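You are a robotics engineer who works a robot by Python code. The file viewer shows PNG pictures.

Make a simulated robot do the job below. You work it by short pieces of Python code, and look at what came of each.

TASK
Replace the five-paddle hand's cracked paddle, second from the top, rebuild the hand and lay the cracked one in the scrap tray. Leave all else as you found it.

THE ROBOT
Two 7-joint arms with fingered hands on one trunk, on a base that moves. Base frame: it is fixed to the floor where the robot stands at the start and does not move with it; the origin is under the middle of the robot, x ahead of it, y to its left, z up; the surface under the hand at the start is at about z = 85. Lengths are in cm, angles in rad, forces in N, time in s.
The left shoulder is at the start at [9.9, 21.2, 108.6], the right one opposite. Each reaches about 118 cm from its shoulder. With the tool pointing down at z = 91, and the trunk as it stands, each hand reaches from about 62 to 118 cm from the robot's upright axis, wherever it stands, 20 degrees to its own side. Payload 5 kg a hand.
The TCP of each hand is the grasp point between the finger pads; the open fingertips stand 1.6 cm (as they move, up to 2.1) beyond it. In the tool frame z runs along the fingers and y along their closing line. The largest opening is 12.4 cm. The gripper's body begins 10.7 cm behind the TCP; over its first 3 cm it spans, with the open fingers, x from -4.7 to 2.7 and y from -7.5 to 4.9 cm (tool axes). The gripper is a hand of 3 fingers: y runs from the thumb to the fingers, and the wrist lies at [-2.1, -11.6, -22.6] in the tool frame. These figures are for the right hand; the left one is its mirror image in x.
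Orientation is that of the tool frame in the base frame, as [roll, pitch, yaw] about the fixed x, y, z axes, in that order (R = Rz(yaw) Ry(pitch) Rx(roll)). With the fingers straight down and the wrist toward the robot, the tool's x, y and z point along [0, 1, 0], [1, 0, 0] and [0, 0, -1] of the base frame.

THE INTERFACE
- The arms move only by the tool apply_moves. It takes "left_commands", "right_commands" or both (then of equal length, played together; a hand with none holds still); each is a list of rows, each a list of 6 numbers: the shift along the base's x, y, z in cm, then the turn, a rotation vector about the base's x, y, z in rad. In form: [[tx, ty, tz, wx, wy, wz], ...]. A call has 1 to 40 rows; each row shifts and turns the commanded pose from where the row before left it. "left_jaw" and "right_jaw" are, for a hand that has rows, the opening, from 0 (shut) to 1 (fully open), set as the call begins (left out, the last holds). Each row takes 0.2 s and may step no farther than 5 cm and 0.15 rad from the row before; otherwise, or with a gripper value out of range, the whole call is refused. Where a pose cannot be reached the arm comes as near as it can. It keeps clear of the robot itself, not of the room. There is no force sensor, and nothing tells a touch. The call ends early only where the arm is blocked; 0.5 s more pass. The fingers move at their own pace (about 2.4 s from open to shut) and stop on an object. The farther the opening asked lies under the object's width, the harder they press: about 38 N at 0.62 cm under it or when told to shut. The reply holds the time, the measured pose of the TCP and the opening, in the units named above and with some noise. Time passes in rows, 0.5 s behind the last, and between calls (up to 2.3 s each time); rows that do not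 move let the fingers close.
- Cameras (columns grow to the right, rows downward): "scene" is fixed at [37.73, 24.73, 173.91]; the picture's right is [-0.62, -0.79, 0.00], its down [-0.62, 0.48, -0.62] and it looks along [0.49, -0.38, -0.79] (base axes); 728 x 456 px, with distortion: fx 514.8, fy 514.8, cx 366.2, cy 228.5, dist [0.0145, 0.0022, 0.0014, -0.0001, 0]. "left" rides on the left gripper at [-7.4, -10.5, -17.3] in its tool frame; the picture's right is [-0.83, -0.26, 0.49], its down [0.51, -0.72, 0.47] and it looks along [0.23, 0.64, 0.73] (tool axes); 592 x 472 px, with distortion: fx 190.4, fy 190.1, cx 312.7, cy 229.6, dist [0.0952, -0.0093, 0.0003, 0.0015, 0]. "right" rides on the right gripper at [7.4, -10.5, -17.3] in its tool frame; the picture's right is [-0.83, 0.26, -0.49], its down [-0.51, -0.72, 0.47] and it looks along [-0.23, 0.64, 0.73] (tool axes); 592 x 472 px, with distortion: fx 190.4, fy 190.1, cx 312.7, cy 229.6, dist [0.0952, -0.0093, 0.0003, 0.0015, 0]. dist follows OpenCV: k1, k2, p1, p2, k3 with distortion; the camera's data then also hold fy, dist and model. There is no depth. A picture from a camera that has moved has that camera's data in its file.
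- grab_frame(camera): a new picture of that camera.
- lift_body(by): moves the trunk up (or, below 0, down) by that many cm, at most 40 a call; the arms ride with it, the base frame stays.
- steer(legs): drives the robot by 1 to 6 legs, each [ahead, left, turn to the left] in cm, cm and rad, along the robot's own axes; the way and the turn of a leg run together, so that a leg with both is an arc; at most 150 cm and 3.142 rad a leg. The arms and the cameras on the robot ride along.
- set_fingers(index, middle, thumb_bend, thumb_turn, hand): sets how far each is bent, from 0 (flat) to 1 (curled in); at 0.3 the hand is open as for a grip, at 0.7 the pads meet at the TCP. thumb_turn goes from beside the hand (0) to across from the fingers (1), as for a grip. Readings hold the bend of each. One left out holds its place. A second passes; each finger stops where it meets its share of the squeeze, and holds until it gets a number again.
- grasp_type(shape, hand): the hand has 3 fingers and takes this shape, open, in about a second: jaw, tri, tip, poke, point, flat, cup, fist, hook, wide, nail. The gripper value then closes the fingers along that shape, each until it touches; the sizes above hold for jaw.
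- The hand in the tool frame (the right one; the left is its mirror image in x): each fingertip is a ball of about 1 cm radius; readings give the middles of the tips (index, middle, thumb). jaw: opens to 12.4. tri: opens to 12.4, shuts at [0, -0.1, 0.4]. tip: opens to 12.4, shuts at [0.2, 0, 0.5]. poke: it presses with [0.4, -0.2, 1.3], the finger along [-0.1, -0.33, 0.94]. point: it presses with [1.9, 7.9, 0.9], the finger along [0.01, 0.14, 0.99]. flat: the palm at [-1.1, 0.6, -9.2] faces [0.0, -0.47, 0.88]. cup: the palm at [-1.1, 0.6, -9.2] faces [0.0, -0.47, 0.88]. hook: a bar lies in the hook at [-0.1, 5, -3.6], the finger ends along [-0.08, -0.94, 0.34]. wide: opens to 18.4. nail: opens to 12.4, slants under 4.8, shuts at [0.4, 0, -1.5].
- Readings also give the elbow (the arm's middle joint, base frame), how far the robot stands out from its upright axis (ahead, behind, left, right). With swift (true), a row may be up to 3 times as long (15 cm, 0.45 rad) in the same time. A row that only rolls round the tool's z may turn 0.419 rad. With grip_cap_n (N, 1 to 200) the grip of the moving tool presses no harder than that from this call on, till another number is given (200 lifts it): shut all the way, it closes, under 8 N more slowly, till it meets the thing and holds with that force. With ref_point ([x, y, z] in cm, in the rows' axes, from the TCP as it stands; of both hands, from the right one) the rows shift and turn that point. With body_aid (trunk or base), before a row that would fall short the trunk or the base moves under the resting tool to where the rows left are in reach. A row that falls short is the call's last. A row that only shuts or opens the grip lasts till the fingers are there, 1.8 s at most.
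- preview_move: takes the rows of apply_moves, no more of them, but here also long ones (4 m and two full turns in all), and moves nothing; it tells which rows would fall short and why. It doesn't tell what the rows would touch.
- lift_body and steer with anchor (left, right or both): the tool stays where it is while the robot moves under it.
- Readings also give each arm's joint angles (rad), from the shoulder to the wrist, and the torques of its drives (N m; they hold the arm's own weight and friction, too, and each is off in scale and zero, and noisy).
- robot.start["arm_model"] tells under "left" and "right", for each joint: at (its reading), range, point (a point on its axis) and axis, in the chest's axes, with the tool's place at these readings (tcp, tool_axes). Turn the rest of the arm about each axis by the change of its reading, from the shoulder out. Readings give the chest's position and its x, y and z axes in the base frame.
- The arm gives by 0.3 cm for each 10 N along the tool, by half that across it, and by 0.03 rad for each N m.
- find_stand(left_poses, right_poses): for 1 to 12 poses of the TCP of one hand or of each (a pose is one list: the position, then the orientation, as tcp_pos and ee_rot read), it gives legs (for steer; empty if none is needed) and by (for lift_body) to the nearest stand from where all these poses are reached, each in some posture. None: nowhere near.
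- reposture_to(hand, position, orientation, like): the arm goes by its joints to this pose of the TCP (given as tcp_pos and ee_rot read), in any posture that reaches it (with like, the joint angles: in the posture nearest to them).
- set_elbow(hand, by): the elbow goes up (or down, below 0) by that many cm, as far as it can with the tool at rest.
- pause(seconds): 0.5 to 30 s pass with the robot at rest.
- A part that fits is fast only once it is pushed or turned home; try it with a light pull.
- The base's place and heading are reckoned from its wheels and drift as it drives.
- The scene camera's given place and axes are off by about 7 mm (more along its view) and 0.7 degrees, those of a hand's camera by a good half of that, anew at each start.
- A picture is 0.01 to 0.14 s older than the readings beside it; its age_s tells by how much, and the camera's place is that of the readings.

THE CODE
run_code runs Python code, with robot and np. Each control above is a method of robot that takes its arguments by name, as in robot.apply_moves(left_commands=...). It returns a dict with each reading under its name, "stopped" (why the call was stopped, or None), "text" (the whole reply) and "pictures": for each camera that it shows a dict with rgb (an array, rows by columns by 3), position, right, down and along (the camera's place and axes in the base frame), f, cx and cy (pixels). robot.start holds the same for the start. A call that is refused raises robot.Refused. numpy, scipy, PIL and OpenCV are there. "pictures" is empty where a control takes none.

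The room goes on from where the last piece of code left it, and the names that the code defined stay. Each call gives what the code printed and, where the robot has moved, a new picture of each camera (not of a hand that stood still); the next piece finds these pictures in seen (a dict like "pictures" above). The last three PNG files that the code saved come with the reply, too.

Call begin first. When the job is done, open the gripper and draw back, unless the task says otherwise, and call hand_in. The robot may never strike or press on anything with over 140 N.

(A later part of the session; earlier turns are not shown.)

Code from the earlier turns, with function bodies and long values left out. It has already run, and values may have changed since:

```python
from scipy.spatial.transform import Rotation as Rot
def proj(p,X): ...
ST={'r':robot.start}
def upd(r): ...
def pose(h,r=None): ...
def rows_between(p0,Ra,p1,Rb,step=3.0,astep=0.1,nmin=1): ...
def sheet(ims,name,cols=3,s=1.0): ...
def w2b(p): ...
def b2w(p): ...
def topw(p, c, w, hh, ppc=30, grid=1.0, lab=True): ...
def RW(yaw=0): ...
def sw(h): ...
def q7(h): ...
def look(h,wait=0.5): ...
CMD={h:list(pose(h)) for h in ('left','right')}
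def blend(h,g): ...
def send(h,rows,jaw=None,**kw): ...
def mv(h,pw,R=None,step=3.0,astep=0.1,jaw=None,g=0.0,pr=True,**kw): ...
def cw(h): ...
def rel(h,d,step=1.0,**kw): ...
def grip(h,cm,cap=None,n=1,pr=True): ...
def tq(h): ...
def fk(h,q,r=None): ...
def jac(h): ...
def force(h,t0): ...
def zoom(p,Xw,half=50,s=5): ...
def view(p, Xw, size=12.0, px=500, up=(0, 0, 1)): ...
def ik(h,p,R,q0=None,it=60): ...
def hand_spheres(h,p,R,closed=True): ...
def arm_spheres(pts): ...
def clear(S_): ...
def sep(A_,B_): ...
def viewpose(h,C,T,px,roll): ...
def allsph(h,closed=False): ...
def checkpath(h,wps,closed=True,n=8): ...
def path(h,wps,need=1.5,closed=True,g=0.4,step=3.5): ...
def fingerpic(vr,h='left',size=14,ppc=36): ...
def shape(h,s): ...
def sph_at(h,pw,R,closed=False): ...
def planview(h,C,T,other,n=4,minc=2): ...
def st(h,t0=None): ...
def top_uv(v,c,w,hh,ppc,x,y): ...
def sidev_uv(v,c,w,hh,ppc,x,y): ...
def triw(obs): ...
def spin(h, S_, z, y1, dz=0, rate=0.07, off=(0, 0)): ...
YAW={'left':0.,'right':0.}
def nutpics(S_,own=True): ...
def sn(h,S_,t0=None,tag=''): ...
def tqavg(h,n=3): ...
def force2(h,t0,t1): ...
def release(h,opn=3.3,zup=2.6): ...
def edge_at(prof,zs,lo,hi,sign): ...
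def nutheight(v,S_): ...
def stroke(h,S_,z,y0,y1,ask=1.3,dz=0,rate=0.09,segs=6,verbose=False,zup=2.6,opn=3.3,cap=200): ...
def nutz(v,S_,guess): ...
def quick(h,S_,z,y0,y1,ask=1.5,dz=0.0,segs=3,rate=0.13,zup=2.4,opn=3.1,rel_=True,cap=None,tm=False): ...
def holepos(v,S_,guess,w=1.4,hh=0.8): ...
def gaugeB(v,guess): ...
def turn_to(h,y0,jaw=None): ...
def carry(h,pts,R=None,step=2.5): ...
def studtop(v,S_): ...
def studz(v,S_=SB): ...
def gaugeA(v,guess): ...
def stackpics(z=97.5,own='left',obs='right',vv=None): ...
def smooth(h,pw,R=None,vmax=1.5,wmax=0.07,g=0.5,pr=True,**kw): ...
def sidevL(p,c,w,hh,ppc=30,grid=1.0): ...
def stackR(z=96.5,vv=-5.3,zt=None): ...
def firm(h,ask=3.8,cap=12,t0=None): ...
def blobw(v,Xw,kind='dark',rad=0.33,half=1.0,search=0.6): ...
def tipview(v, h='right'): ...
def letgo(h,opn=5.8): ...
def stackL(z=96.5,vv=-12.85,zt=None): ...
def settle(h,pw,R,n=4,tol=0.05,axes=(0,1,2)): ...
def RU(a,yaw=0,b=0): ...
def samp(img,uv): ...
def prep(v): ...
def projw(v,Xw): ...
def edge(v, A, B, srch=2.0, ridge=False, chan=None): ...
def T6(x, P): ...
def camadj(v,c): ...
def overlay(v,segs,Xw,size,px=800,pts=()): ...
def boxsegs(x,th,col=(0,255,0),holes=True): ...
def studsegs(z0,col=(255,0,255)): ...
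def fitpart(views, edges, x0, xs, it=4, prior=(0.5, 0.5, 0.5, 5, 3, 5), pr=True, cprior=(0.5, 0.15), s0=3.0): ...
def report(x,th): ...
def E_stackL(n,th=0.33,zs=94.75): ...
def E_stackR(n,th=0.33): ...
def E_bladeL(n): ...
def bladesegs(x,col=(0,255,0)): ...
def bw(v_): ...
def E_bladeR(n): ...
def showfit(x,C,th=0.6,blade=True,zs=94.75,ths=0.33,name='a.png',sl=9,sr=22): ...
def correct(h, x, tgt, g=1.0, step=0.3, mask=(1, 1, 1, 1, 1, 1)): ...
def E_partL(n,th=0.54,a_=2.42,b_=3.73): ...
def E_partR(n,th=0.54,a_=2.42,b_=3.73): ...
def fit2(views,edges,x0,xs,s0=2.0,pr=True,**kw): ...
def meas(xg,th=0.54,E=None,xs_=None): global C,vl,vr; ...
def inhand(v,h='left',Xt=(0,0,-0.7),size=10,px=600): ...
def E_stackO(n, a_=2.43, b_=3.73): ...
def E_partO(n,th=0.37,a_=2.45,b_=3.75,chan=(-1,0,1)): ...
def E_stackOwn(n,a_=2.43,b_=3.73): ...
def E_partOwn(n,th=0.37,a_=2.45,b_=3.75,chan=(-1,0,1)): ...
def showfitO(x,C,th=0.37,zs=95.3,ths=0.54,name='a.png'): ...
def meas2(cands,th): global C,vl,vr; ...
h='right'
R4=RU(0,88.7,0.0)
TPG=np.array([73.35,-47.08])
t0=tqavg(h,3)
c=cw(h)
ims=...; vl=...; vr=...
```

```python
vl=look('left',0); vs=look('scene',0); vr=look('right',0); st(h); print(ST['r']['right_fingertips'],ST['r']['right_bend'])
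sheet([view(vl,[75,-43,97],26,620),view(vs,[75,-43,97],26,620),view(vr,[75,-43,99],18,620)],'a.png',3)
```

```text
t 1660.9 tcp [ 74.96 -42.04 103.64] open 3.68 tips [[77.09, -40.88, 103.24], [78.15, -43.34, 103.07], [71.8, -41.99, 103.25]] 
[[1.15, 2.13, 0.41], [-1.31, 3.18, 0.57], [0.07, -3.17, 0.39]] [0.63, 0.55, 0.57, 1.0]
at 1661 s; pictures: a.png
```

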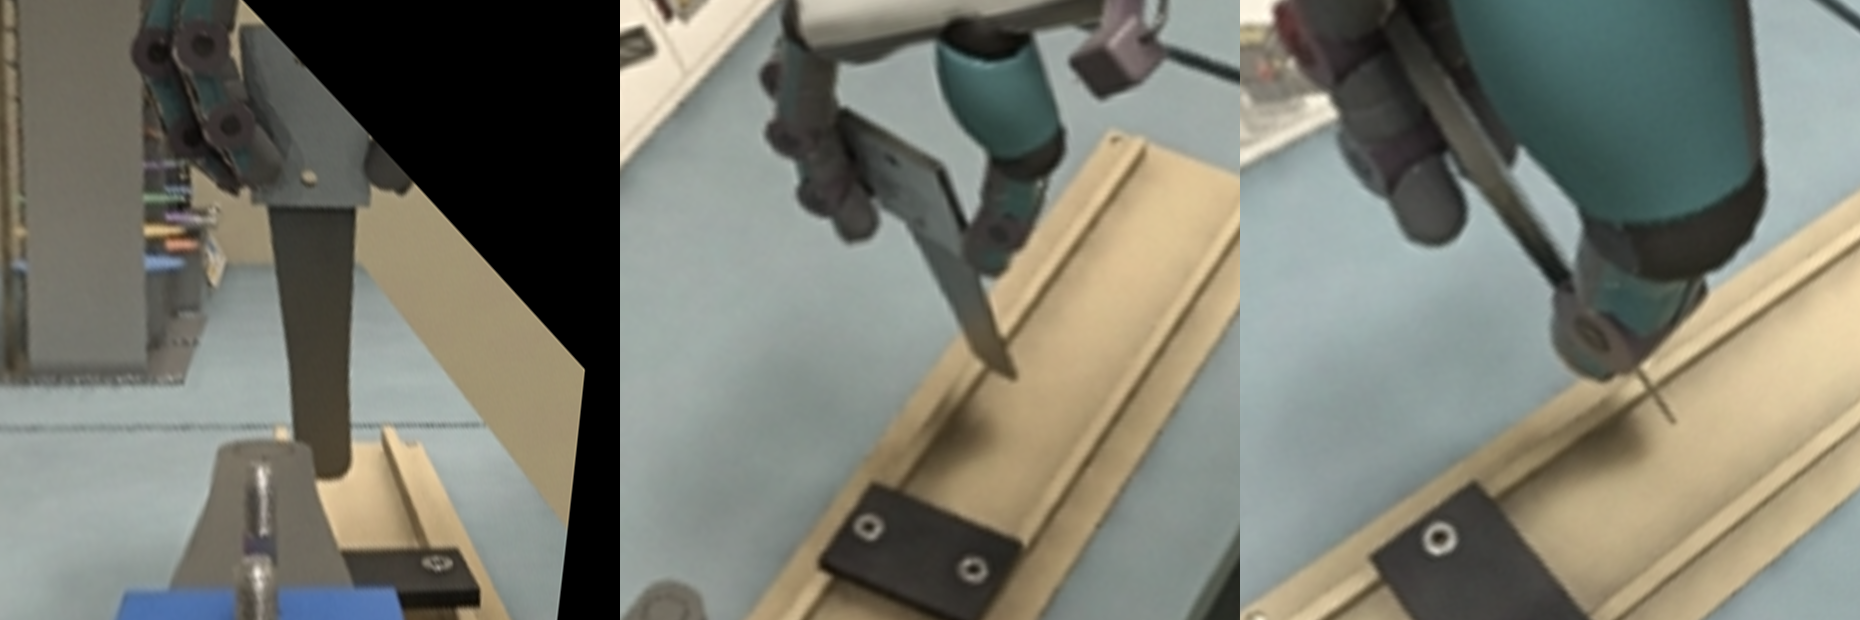

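```python
def unview(v,Xw,size,px,xy,up=(0,0,1)):
    X=w2b(Xw); d=X-v['position']; d/=np.linalg.norm(d); ex=np.cross(d,w2b(up)); ex/=np.linalg.norm(ex); ey=np.cross(d,ex)
    return proj(v,X+ex*(xy[0]/px-0.5)*size+ey*(xy[1]/px-0.5)*size)[0]
tipL=unview(vl,[75,-43,97],26,620,(322,478)); tipS=unview(vs,[75,-43,97],26,620,(1008-620,374)); tipR=unview(vr,[75,-43,99],18,620,(1668-1240,415))
print('tip',triw([(vl,tipL),(vs,tipS),(vr,tipR)]))
hB=triw([(vl,unview(vl,[75,-43,97],26,620,(309,178))),(vs,unview(vs,[75,-43,97],26,620,(922-620,216)))]); print('holeB',hB)
c1=triw([(vl,unview(vl,[75,-43,97],26,620,(241,28))),(vs,unview(vs,[75,-43,97],26,620,(840-620,115)))]); print('far root corner',c1)
p,R=pose('right'); Tt=np.array(ST['r']['right_fingertips']); PIVt=(Tt[1]+Tt[2])/2; PIV=b2w(p+R@PIVt); print('pivot',PIV,PIVt)
tip=triw([(vl,tipL),(vs,tipS),(vr,tipR)])[0]; d=tip-PIV; print(d,np.linalg.norm(d),np.degrees(np.arctan2(np.hypot(d[0],d[1]),-d[2])))
sheet([topw(vs,[88,-48,85],44,44,16,grid=2)],'a.png',1)
def Rlad(pitch,yaw=102): return Rot.from_rotvec(w2b([0,np.radians(-pitch),0])).as_matrix()@RW(yaw)
print(b2w(Rlad(55)[:,2]))
for pw,R_ in (([87,-50,104],Rlad(0)),([80,-52,96],Rlad(25)),([73.6,-52,87.5],Rlad(50)),([73.6,-52,87.5],Rlad(60))):
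    q2,pts=ik('right',w2b(pw),R_,q7('right')); print(None if q2 is None else q2.round(2), None if q2 is None else [b2w(x_).round(0).tolist() for x_ in pts][2:])
print(robot.start['arm_model']['right'])
```

```text
tip (array([ 73.966, -48.163,  88.328]), [0.31, 0.17, 0.3])
holeB (array([ 75.147, -42.772, 102.565]), [0.11, 0.11])
far root corner (array([ 77.797, -40.951, 108.411]), [0.03, 0.03])
pivot [ 74.974 -42.661 103.158] [-0.62   0.005  0.48 ]
[ -1.007  -5.502 -14.83 ] 15.849436201341549 20.66368292542467
[ 0.819  0.    -0.574]
None None
[ 2.36  1.04 -1.57  1.25  2.21 -1.4  -1.82] [[14.0, -35.0, 109.0], [31.0, -64.0, 112.0], [45.0, -66.0, 114.0], [75.0, -63.0, 118.0], [76.0, -60.0, 114.0]]
[ 2.31  1.39 -1.72  1.72  2.25 -0.81 -2.14] [[9.0, -36.0, 108.0], [15.0, -69.0, 108.0], [30.0, -70.0, 107.0], [59.0, -63.0, 105.0], [62.0, -60.0, 102.0]]
[ 2.31  1.44 -1.78  1.78  2.35 -0.64 -2.34] [[8.0, -36.0, 108.0], [13.0, -70.0, 108.0], [27.0, -70.0, 106.0], [56.0, -63.0, 103.0], [60.0, -60.0, 100.0]]
{'at': [1.92248, 1.06622, -0.50702, 2.05251, -1.84778, 1.92213, -2.42967], 'range': [[-1.15192, 2.96706], [-0.40143, 2.56563], [-2.56563, 2.56563], [0.03491, 2.51327], [-2.86234, 2.86234], [-2.00713, 2.00713], [-3.00197, 3.00197]], 'point': [[2.0, -12.8, 0.0], [2.0, -21.17, 0.0], [8.51, -33.74, 2.39], [24.06, -62.21, 11.44], [23.92, -55.93, 24.6], [20.21, -37.51, 48.02], [25.48, -37.51, 46.43]], 'axis': [[0.0, -1.0, 0.0], [0.3445, 0.0, -0.9388], [0.4538, -0.8754, 0.1666], [-0.8857, -0.4226, 0.1922], [-0.1236, 0.6136, 0.7799], [-0.1882, 0.7572, -0.6255], [0.9573, -0.0008, -0.289]], 'slides': [False, False, False, False, False, False, False], 'tcp': [42.88, -35.39, 36.66], 'tool_axes': [[0.0008, 1.0, -0.0001], [0.8069, -0.0006, 0.5907], [0.5907, -0.0005, -0.8069]]}
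at 1661 s; pictures: a.png
```

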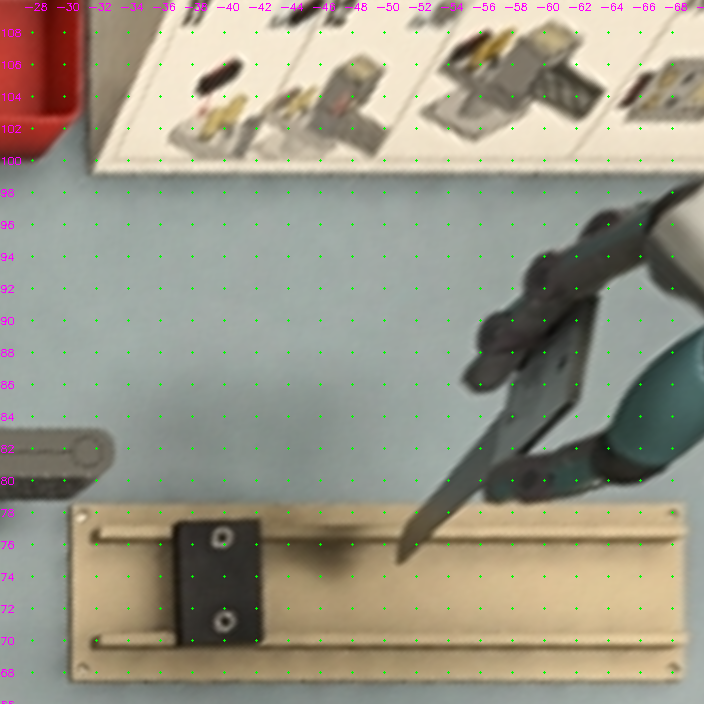

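```python
def RL(psi,yaw=100.4): return Rot.from_rotvec(w2b([0,np.radians(-psi),0])).as_matrix()@RW(yaw)
def tcpfor(piv,R): return w2b(piv)-R@PIVt
WP=[([80,-46,104],RW(0)),([82,-48,103.5],RL(4,50)),([85,-49,102.5],RL(10))]
LAD=[([85.5,-49,100.0],RL(10))]
for th_,psi,tipu in ((62,13,91.6),(55,18,91.3),(45,25,90.9),(35,33,90.5),(25,41,90.1),(18,46,89.8),(13,48,89.6)):
    LAD.append(([tipu-15.6*np.cos(np.radians(th_)),-49,85.1+15.6*np.sin(np.radians(th_))],RL(psi)))
for pw,R_ in LAD: print(np.round(pw,1))
rows=[];p0,Ra=CMD['right']
for pw,R_ in WP+LAD:
    p1=tcpfor(pw,R_); rows.append(list(map(float,np.r_[p1-p0,Rot.from_matrix(R_@Ra.T).as_rotvec()]))); p0,Ra=p1,R_
r=robot.preview_move(right_commands=rows); print(r['text'][:900])
R_=LAD[-1][1]; p1=tcpfor(LAD[-1][0],R_)
for t_ in list(Tt)+[[1.25,3.9,0.48],[-1.25,3.9,0.48],[0,-4,0.35],[7.4,-10.5,-17.3],[3.1,0,-10.7]]: print(b2w(p1+R_@np.array(t_)).round(1))
```

```text
[ 85.5 -49.  100. ]
[ 84.3 -49.   98.9]
[ 82.4 -49.   97.9]
[ 79.9 -49.   96.1]
[ 77.7 -49.   94. ]
[ 76.  -49.   91.7]
[ 75.  -49.   89.9]
[ 74.4 -49.   88.6]
every row is in reach
right fingertips at the last pose, as now bent (base frame): [[77.3, -39.8, 87.1], [78.8, -38.2, 88.6], [79.1, -44.7, 88.6]]
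[ 72.9 -47.2  87.1]
[ 74.5 -45.8  88.6]
[ 74.3 -52.2  88.6]
[ 72.7 -45.5  86.7]
[ 74.3 -45.1  88.5]
[ 74.4 -53.1  88.8]
[ 57.2 -60.8  96.1]
[ 63.6 -49.7  93.4]
at 1661 s; pictures: scene
```

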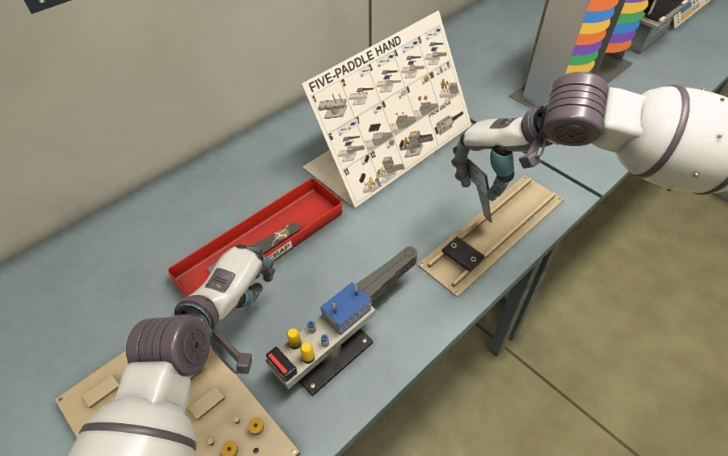

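```python
h='right'
def goP(pw,R_,vmax=1.0,wmax=0.06,g=0.4): 
    r=smooth(h,b2w(tcpfor(pw,R_)),R_,vmax=vmax,wmax=wmax,g=g,pr=False); st(h); return r
for pw,R_ in WP:
    r=goP(pw,R_)
    if r['stopped'] or ST['r']['right_opening']<3.3: break
YAW[h]=100
vl=look('left',0.5); vs=look('scene',0); vr=look('right',0); print(ST['r']['right_fingertips'])
sheet([sidevL(vl,[85,-49,94],24,22,26,grid=2),view(vs,[86,-49,95],28,620),vr['rgb']],'a.png',3)
```

```text
t 1663.9 tcp [ 79.95 -45.47 104.37] open 3.84 tips [[82.19, -44.38, 103.96], [83.12, -46.65, 103.91], [76.77, -45.45, 103.9]] 
  t 1669.3 tcp [ 81.5  -47.55 103.93] open 3.74 tips [[82.06, -44.99, 103.49], [84.53, -45.85, 103.6], [79.42, -50.03, 103.44]] 
  t 1674.9 tcp [ 84.37 -49.24 102.85] open 3.74 tips [[82.83, -47.37, 102.27], [85.1, -45.84, 102.35], [84.95, -52.42, 102.48]] 
[[1.17, 2.01, 0.38], [-1.23, 3.23, 0.62], [0.06, -3.22, 0.46]]
at 1675 s; pictures: scene, right, a.png
```

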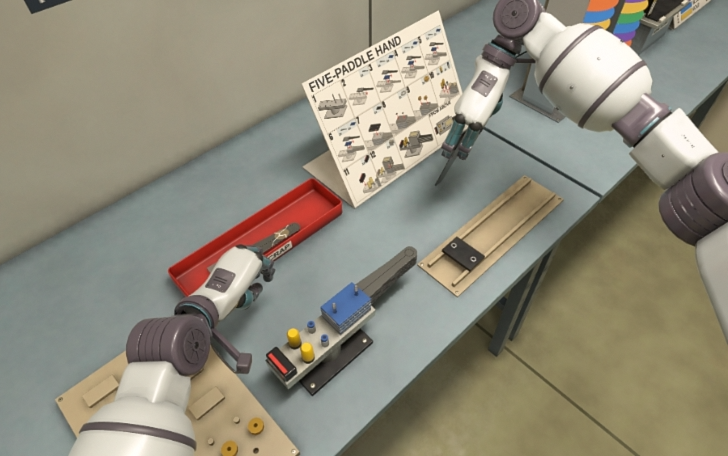

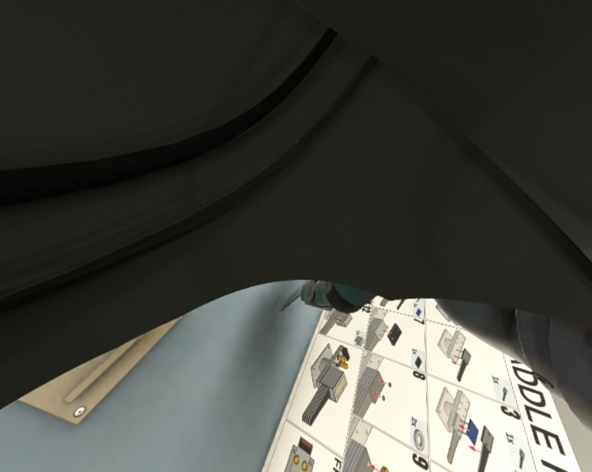

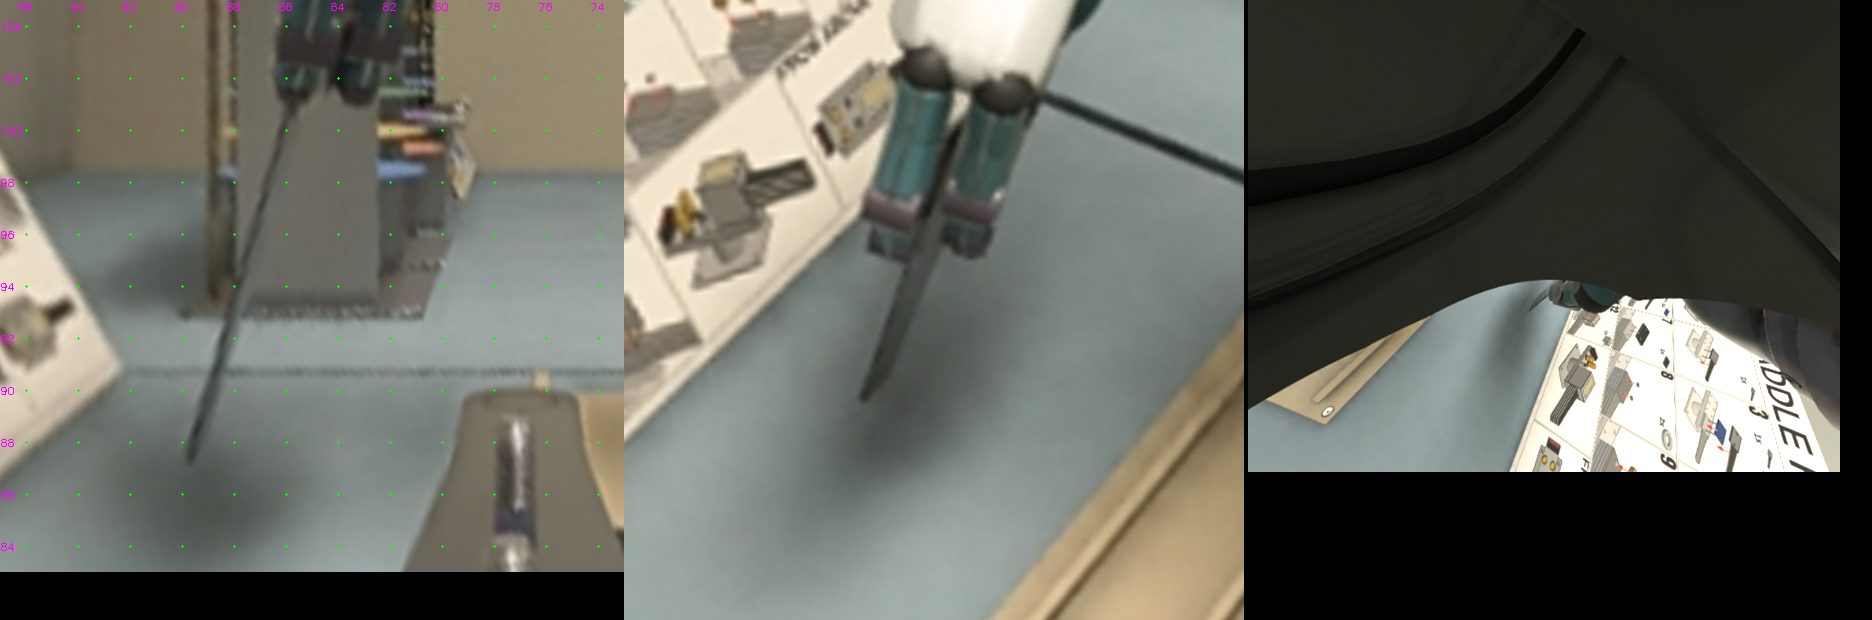

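```python
def chain(wps,step=0.8,astep=0.035):
    rows=[];p0,Ra=CMD['right']
    for pw,R_ in wps:
        p1=tcpfor(pw,R_); rows+=rows_between(p0,Ra,p1,R_,step,astep); p0,Ra=p1,R_
    r=send('right',rows); st('right'); return r
goP([86,-49,100.8],RL(10),vmax=0.6)
vl=look('left',0); ims=[sidevL(vl,[83,-49,93],24,20,25,grid=2)]
r=chain([([83.5,-49,100.2],RL(12)),([80.5,-49,99.05],RL(16)),([78.6,-49,98.0],RL(20))],step=0.6)
vl=look('left',0.5); ims.append(sidevL(vl,[83,-49,93],24,20,25,grid=2)); print(ST['r']['right_fingertips'])
if not r['stopped'] and ST['r']['right_opening']>3.3:
    r=chain([([76.25,-49,96.25],RL(27)),([74.6,-49,94.1],RL(34)),([74.2,-49,91.7],RL(41))])
    vl=look('left',0.5); ims.append(sidevL(vl,[83,-49,93],24,20,25,grid=2)); print(ST['r']['right_fingertips'])
vs=look('scene',0); vr=look('right',0)
sheet(ims+[view(vs,[80,-49,90],28,500),vr['rgb']],'a.png',3)
```

```text
t 1677.4 tcp [ 85.45 -48.98 101.18] open 3.54 tips [[83.94, -47.1, 100.52], [86.18, -45.58, 100.68], [85.96, -52.11, 100.88]] 
  t 1680.9 tcp [ 77.71 -49.1   98.14] open 3.85 tips [[76.4, -47.15, 97.28], [78.5, -45.7, 97.77], [78.27, -52.23, 97.93]] 
[[1.2, 1.71, 0.29], [-1.23, 3.23, 0.62], [0.2, -3.2, 0.37]]
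  t 1684.3 tcp [ 73.5 -49.2  91.7] open 3.6 tips [[72.61, -47.28, 90.38], [74.4, -45.83, 91.73], [74.17, -52.36, 91.69]] 
[[1.08, 2.44, 0.39], [-1.2, 3.16, 0.66], [-0.05, -3.32, 0.42]]
at 1685 s; pictures: scene, right, a.png
```

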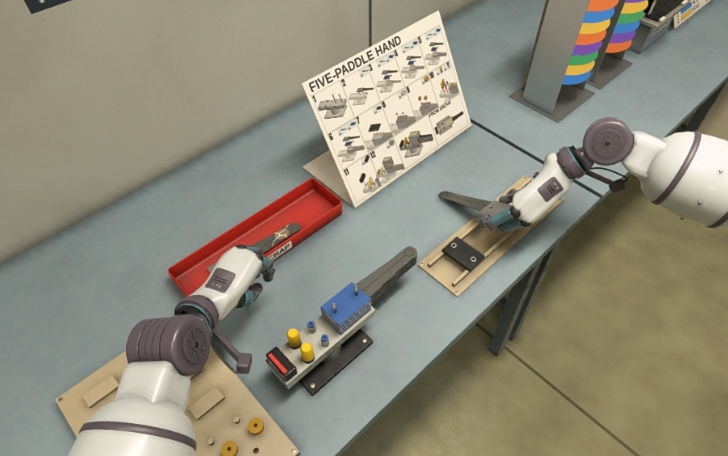

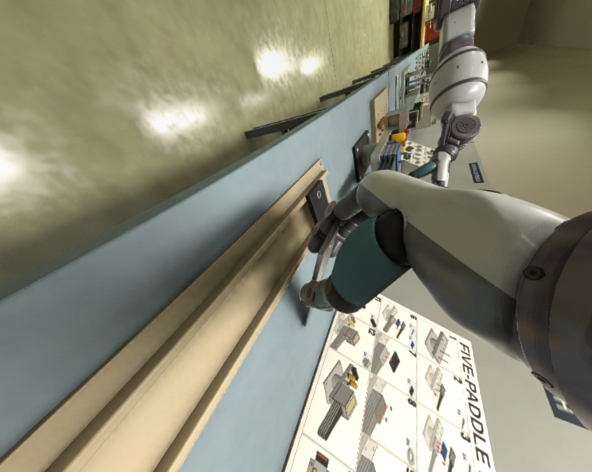

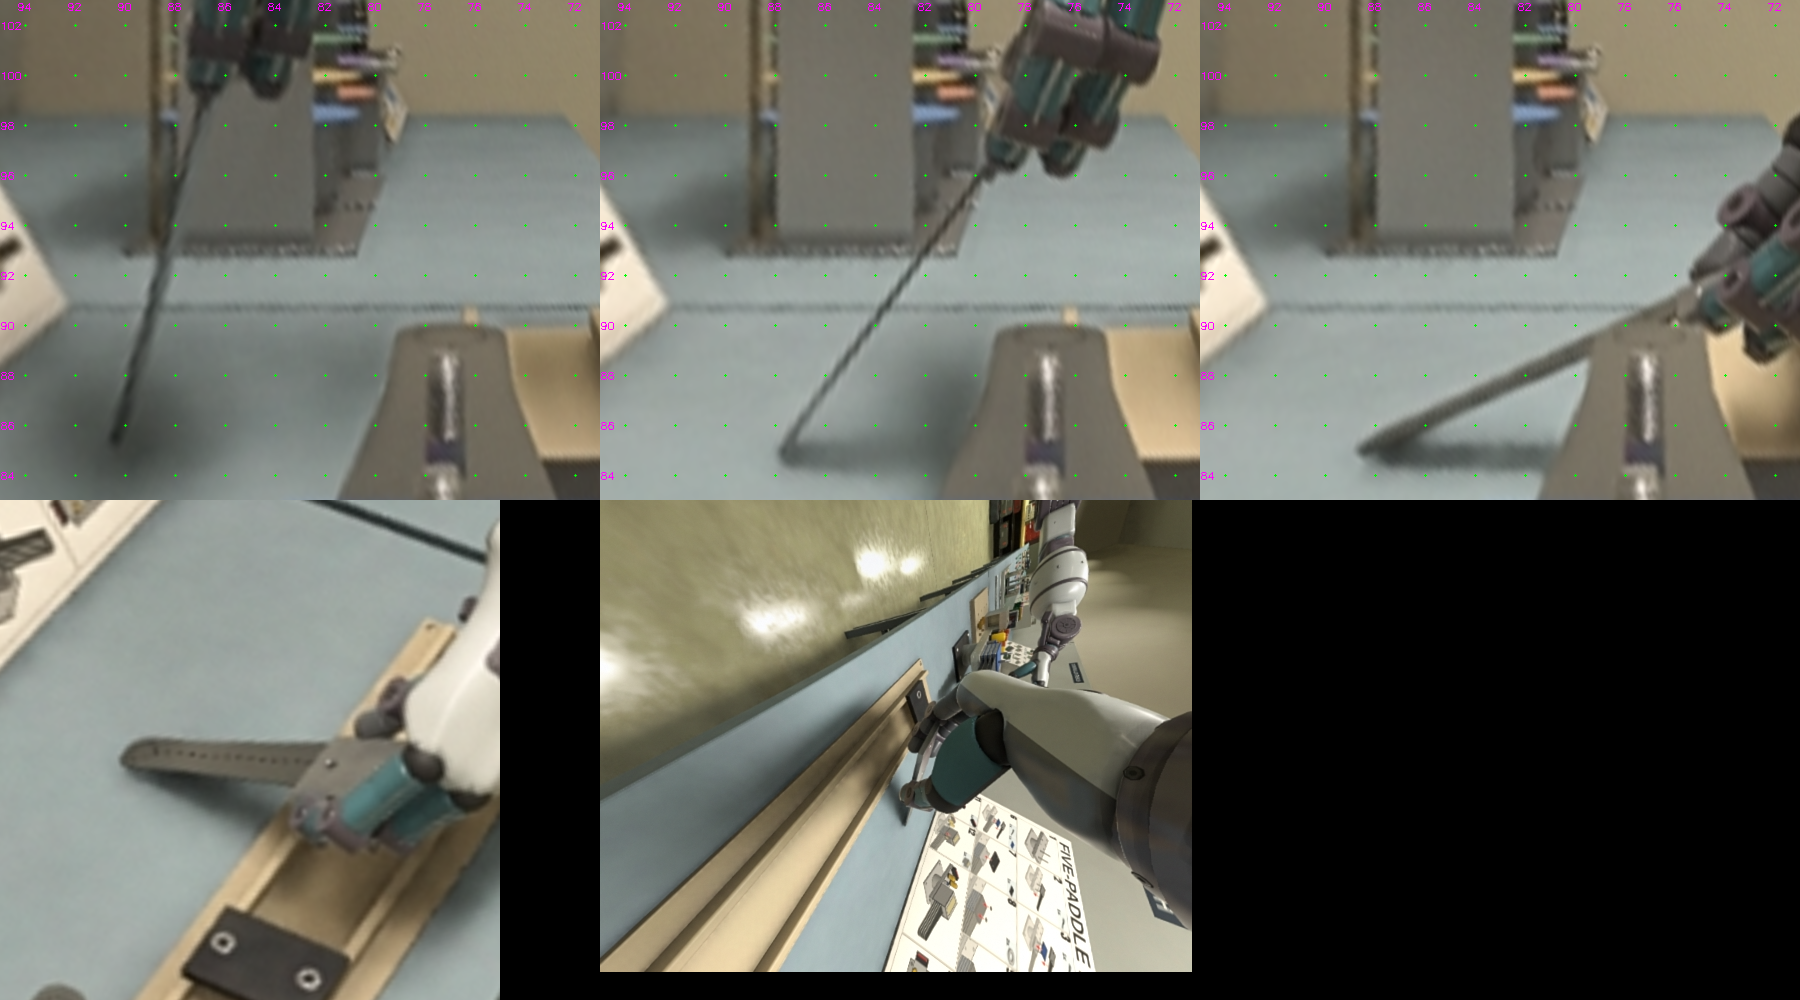

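```python
t0=tqavg(h,2)
r=chain([([74.0,-49,89.9],RL(46)),([73.9,-49,88.8],RL(48))],step=0.5); upd(robot.pause(seconds=0.5)); st(h,t0)
vl=look('left',0); vs=look('scene',0); vr=look('right',0); print(ST['r']['right_fingertips'])
sheet([sidevL(vl,[79,-49,90],24,12,25,grid=2),view(vs,[78,-49,88],24,600),view(vr,[74,-49,88],18,600)],'a.png',3)
```

```text
t 1687.8 tcp [ 73.25 -49.12  88.67] open 3.8 tips [[72.38, -47.25, 87.31], [74.07, -45.86, 88.84], [73.94, -52.26, 88.79]] 
  t 1688.3 tcp [ 73.25 -49.12  88.66] open 3.68 tips [[72.49, -47.15, 87.18], [74.01, -45.79, 88.8], [74.03, -52.36, 88.83]] [ 4.9  1.8 -0. ]
[[1.22, 2.23, 0.42], [-1.21, 3.16, 0.47], [-0.04, -3.3, 0.46]]
at 1688 s; pictures: scene, right, a.png
```

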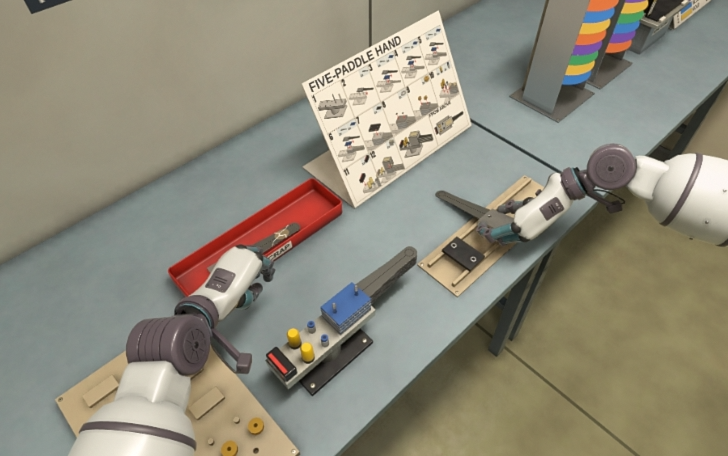

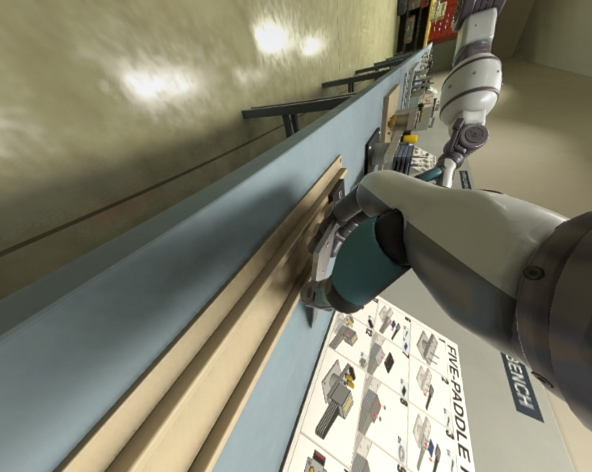

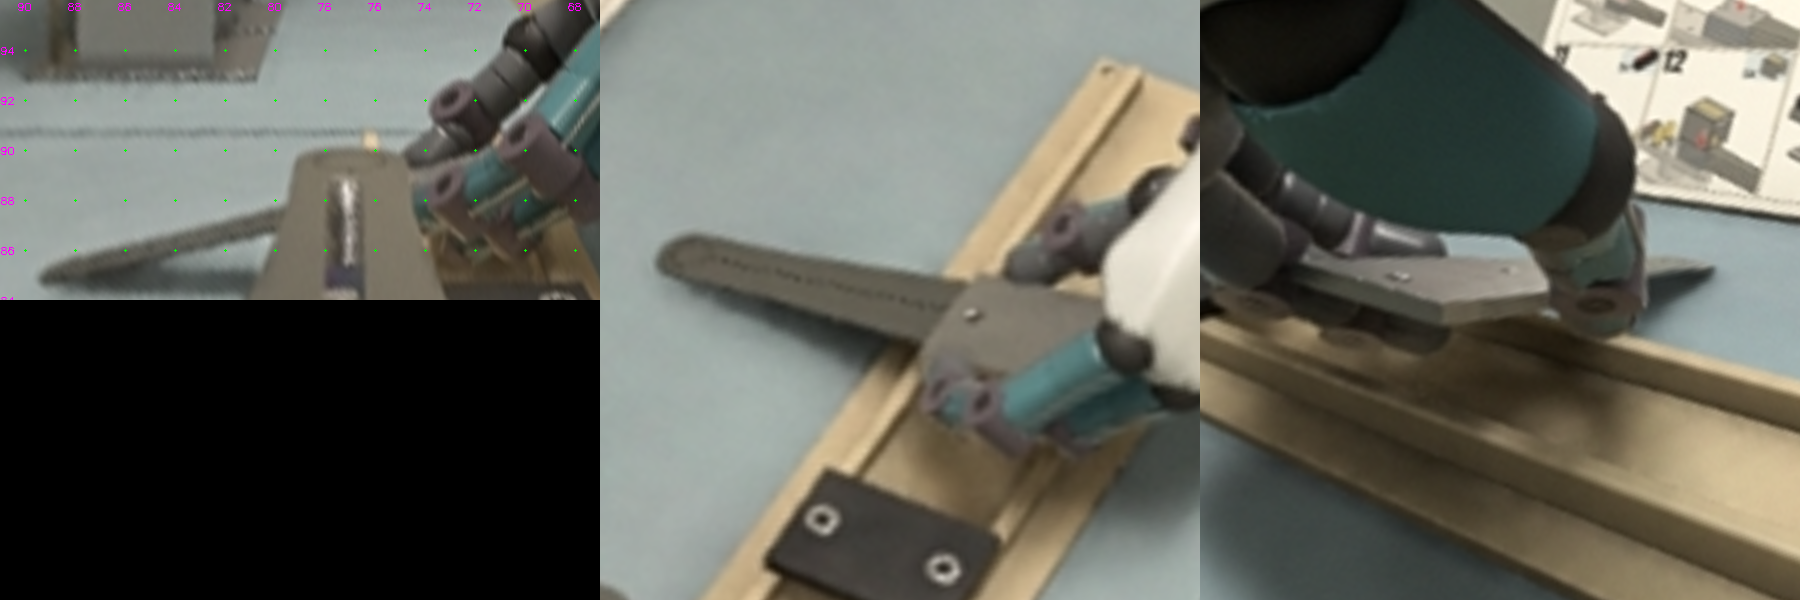

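```python
r=chain([([73.9,-49,88.55],RL(46))],step=0.3)
for cap in (8,3,1): send(h,[[0]*6]*2,grip_cap_n=cap)
st(h,t0)
grip(h,6.2,pr=False); upd(robot.pause(seconds=1.0)); st(h,t0)
vl=look('left',0); vs=look('scene',0); vr=look('right',0); print(ST['r']['right_fingertips'])
sheet([sidevL(vl,[79,-49,90],24,12,25,grid=2),view(vs,[78,-49,88],24,600),view(vr,[74,-49,88],18,600)],'a.png',3)
```

```text
t 1689.0 tcp [ 73.2  -49.25  88.41] open 3.76 tips [[72.44, -47.19, 86.93], [73.95, -45.92, 88.53], [73.98, -52.49, 88.56]] 
  t 1691.5 tcp [ 73.21 -49.26  88.41] open 3.94 tips [[72.46, -46.98, 86.88], [74.02, -45.95, 88.41], [73.81, -52.67, 88.56]] [ 4.4  1.6 -0.3]
  t 1694.0 tcp [ 73.21 -49.26  88.41] open 6.27 tips [[72.22, -45.43, 86.67], [73.95, -45.01, 88.45], [74.11, -53.28, 88.63]] [4.1 1.6 1.4]
[[1.2, 4.13, 0.49], [-1.31, 4.08, 0.51], [-0.03, -4.09, 0.5]]
at 1694 s; pictures: scene, right, a.png
```

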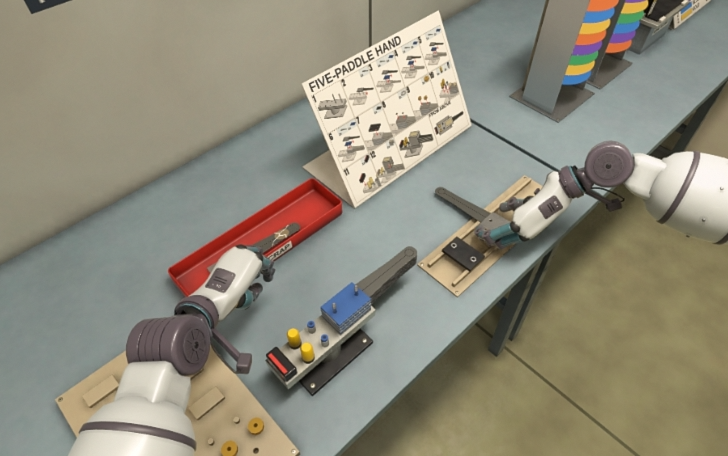

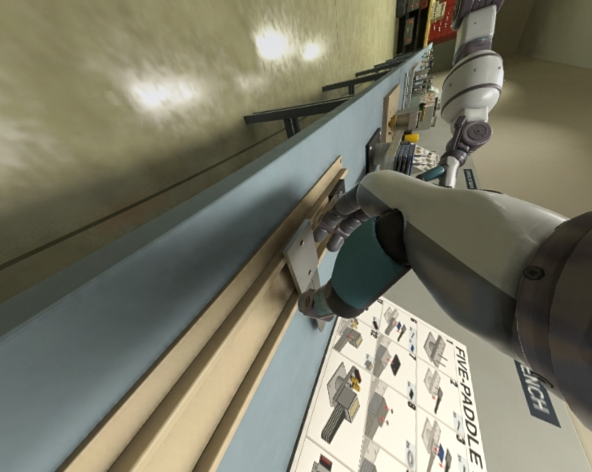

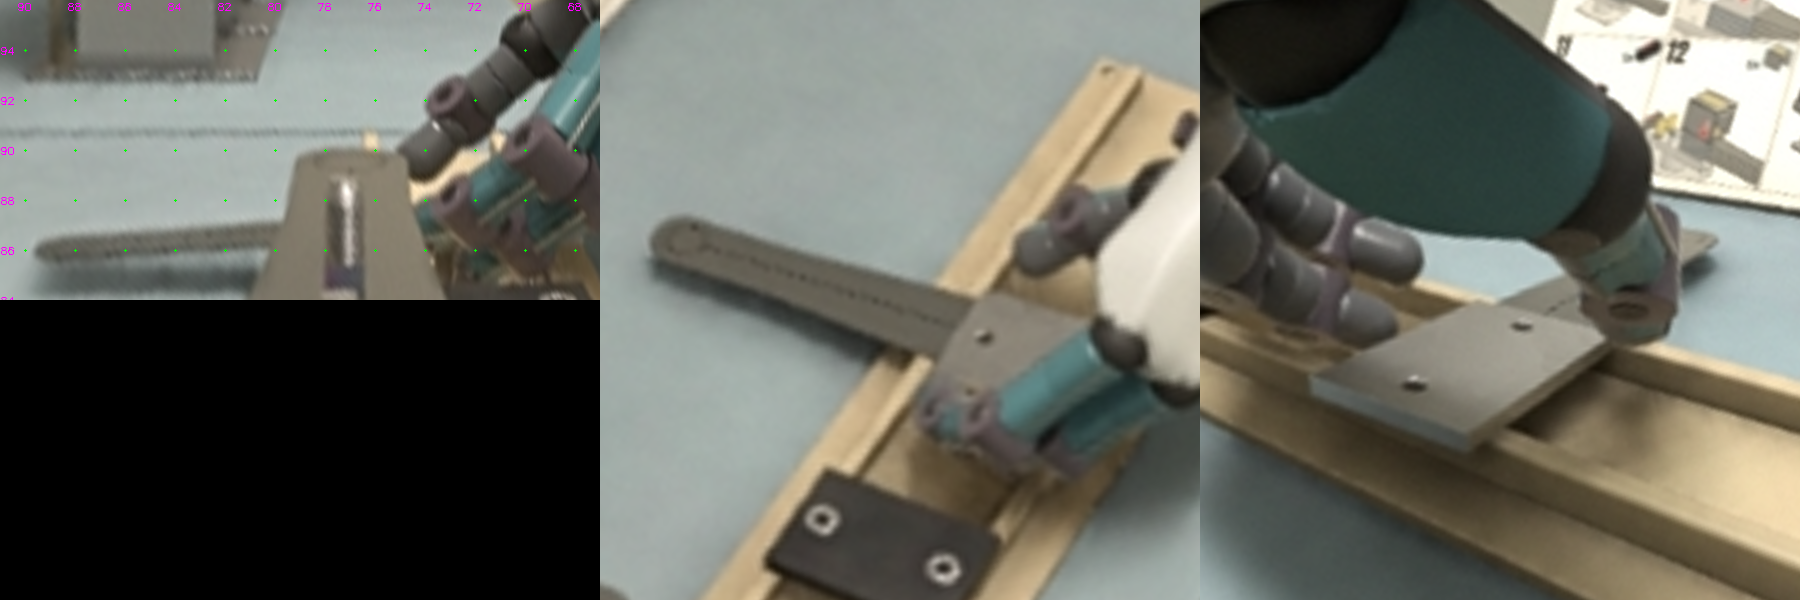

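```python
rel(h,[-0.3,0,2.5],step=0.6,pr=False); rel(h,[0,0,4],step=1.2,pr=False)
smooth(h,[74.5,-49,96],RW(90),vmax=1.5,wmax=0.09); YAW[h]=90
shape(h,'nail'); grip(h,4.85,cap=200,pr=False)
upd(robot.set_elbow(hand='right',by=15)); blend(h,0.3); sw(h); print(q7(h))
vr=look('right'); vs=look('scene',0)
sheet([vr['rgb'],topw(vr,[73,-47.5,87.1],16,14,36),topw(vs,[78,-47.5,87.1],20,25,20)],'a.png',3)
```

```text
right t 1700.3 W [ 74.44 -49.1   95.95] rv [-0.2  -0.25 90.01] open 6.27 stop None
right t 1705.3 W [ 74.45 -49.1   95.94] rv [-0.2  -0.25 90.06] open 4.86 stop None
[ 2.278  0.991 -1.461  1.223  2.19  -1.627 -1.363]
at 1706 s; pictures: scene, right, a.png
```

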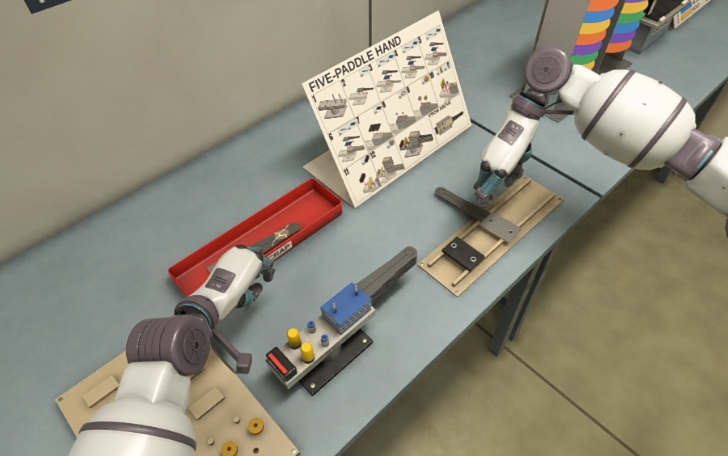

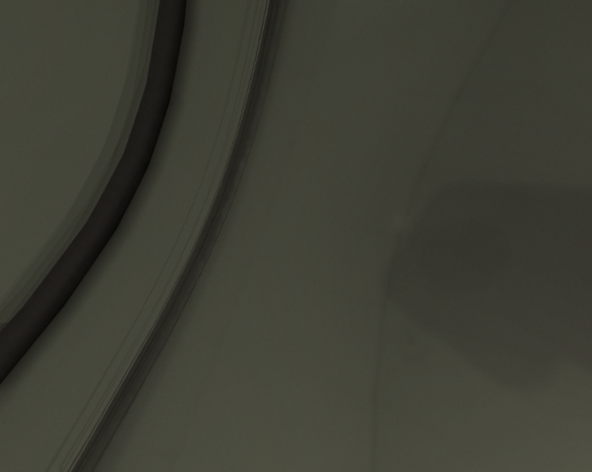

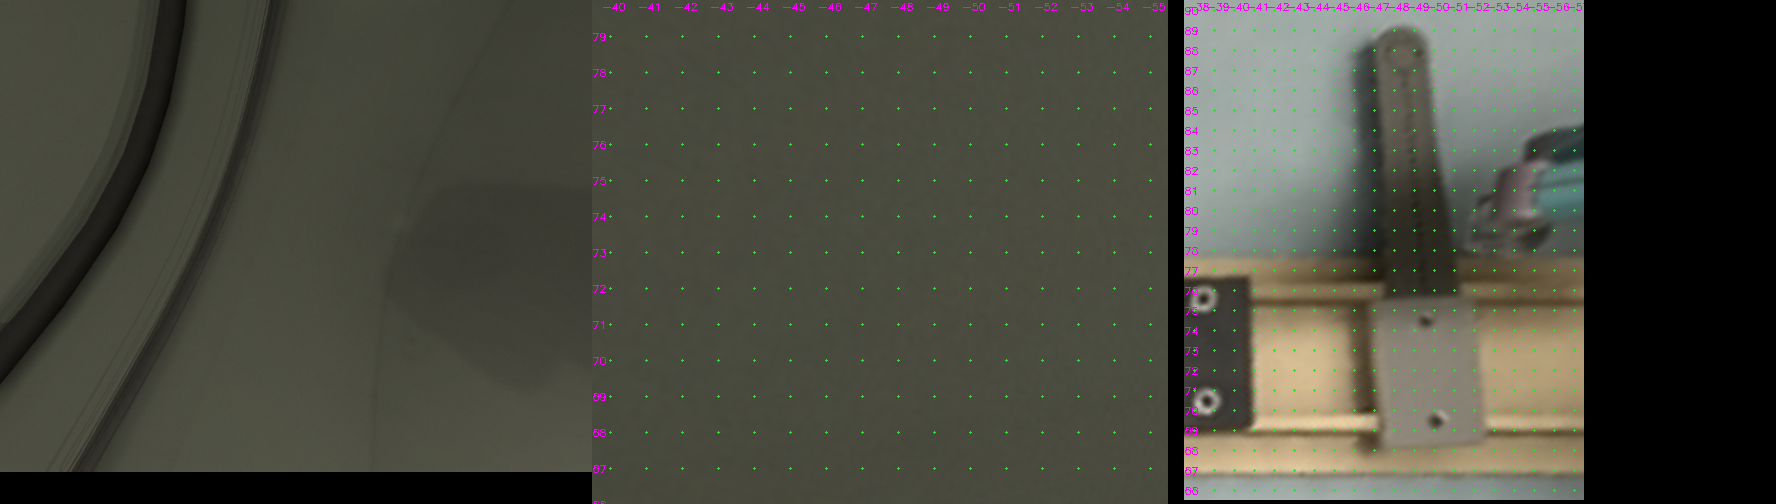

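```python
print(ST['r']['text'][:300]); print(ST['r']['right_elbow'])
r=upd(robot.set_elbow(hand='right',by=12)); print(r['text'][:300]); print(q7(h),r['right_elbow']); blend(h,0.3)
vr=look('right')
sheet([vr['rgb'],topw(vr,[73,-48.5,87.1],16,14,36)],'a.png',3)
```

```text
time: 1705.9
left_tcp_pos: [91.28, 8.01, 95.01]
left_ee_rot: [2.631, -0.063, 0.624]
left_opening: 0.4
left_shape: tri
left_bend: [0.68, 0.69, 0.68, 1.0]
left_fingertips: [[-1.27, 1.26, 0.47], [1.31, 1.26, 0.45], [0.0, -1.33, 0.34]]
left_joint angles: [2.087, 0.806, -1.388, 1.567, 1.799, -0.539, -0.4
[39.05, -59.3, 111.09]
time: 1707.8
left_tcp_pos: [91.24, 7.98, 95.07]
left_ee_rot: [2.631, -0.062, 0.621]
left_opening: 0.41
left_shape: tri
left_bend: [0.68, 0.69, 0.68, 1.0]
left_fingertips: [[-1.27, 1.26, 0.47], [1.31, 1.26, 0.45], [0.0, -1.33, 0.34]]
left_joint angles: [2.086, 0.806, -1.379, 1.569, 1.794, -0.545, -0.
[ 2.745  0.902 -2.276  1.216  2.621 -1.429 -1.59 ] [38.33, -57.31, 122.89]
at 1708 s; pictures: scene, a.png
```

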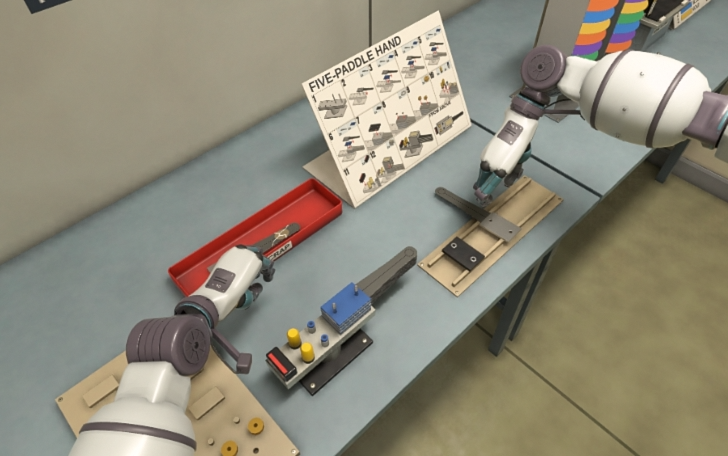

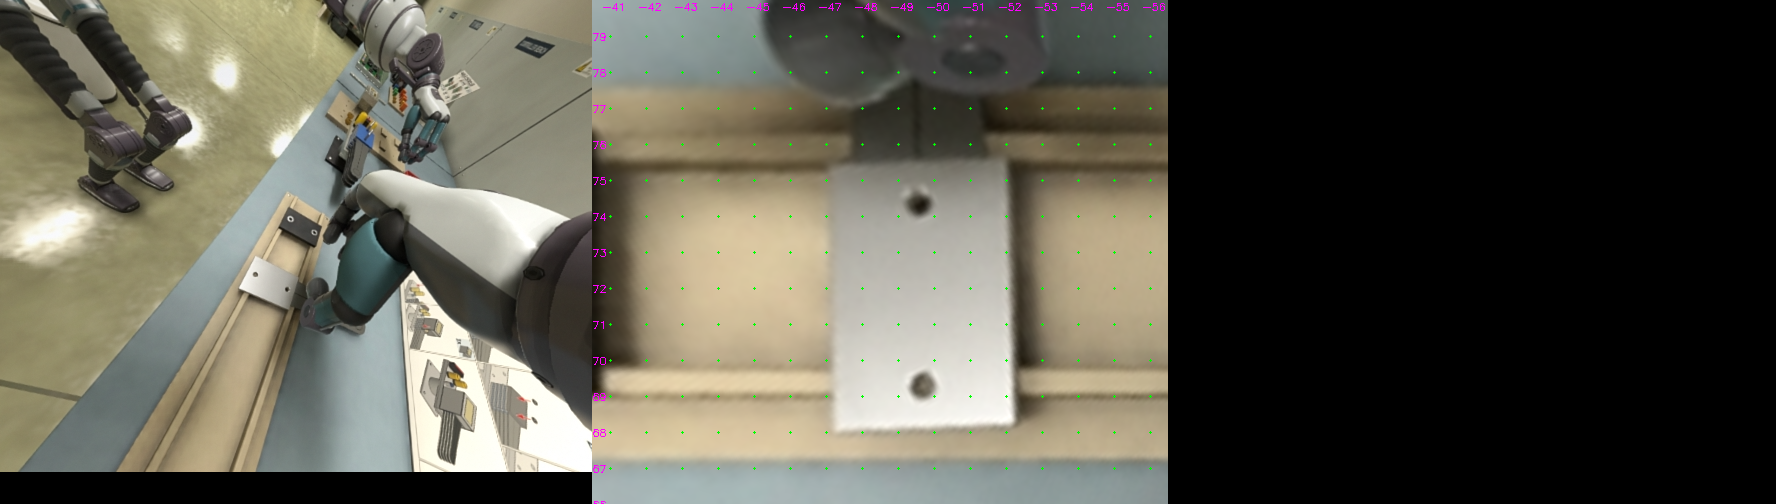

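```python
R5=RU(1.6,91.5,2.0); PG=np.array([75.28,-49.45])
mv(h,[*PG,87.6],R5,step=1.5,g=0.5,pr=False); settle(h,[*PG,87.4],R5,n=3); t0=tqavg(h,3); st(h,t0)
vr=look('right',0); ims=[view(vr,[74,-49.6,87.2],12,560)]
for k in range(4):
    rel(h,[0,0,-0.32],step=0.2,pr=False); upd(robot.pause(seconds=0.5)); st(h,t0)
    if force(h,t0)[2]>4: break
vr=look('right',0); vl=look('left',0)
sheet(ims+[view(vr,[74,-49.6,87.2],12,560),topw(vr,[73.5,-49.6,87.05],12,12,46)],'a.png',3)
```

```text
t 1713.6 tcp [ 75.36 -49.38  87.39] open 4.86 tips [[74.99, -45.98, 88.86], [76.89, -49.9, 93.03], [75.16, -52.97, 88.87]] [-0.2 -0.1  0.1]
  t 1715.0 tcp [ 75.36 -49.43  87.16] open 4.86 tips [[75.0, -46.03, 88.63], [76.88, -49.96, 92.81], [75.16, -53.02, 88.64]] [ 0.5  0.2 -0.8]
  t 1716.1 tcp [ 75.42 -49.54  86.67] open 4.86 tips [[75.06, -46.14, 88.14], [76.94, -50.06, 92.32], [75.22, -53.13, 88.15]] [ 1.1  0.4 -0.8]
  t 1717.3 tcp [ 75.47 -49.41  86.58] open 4.86 tips [[75.1, -46.01, 88.05], [76.99, -49.94, 92.23], [75.26, -53.0, 88.06]] [ 1.   0.4 -0.4]
  t 1718.5 tcp [ 75.3  -49.6   86.33] open 4.85 tips [[74.93, -46.2, 87.78], [76.8, -50.11, 91.98], [75.09, -53.19, 87.82]] [1.2 0.2 2.2]
at 1719 s; pictures: scene, right, a.png
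```

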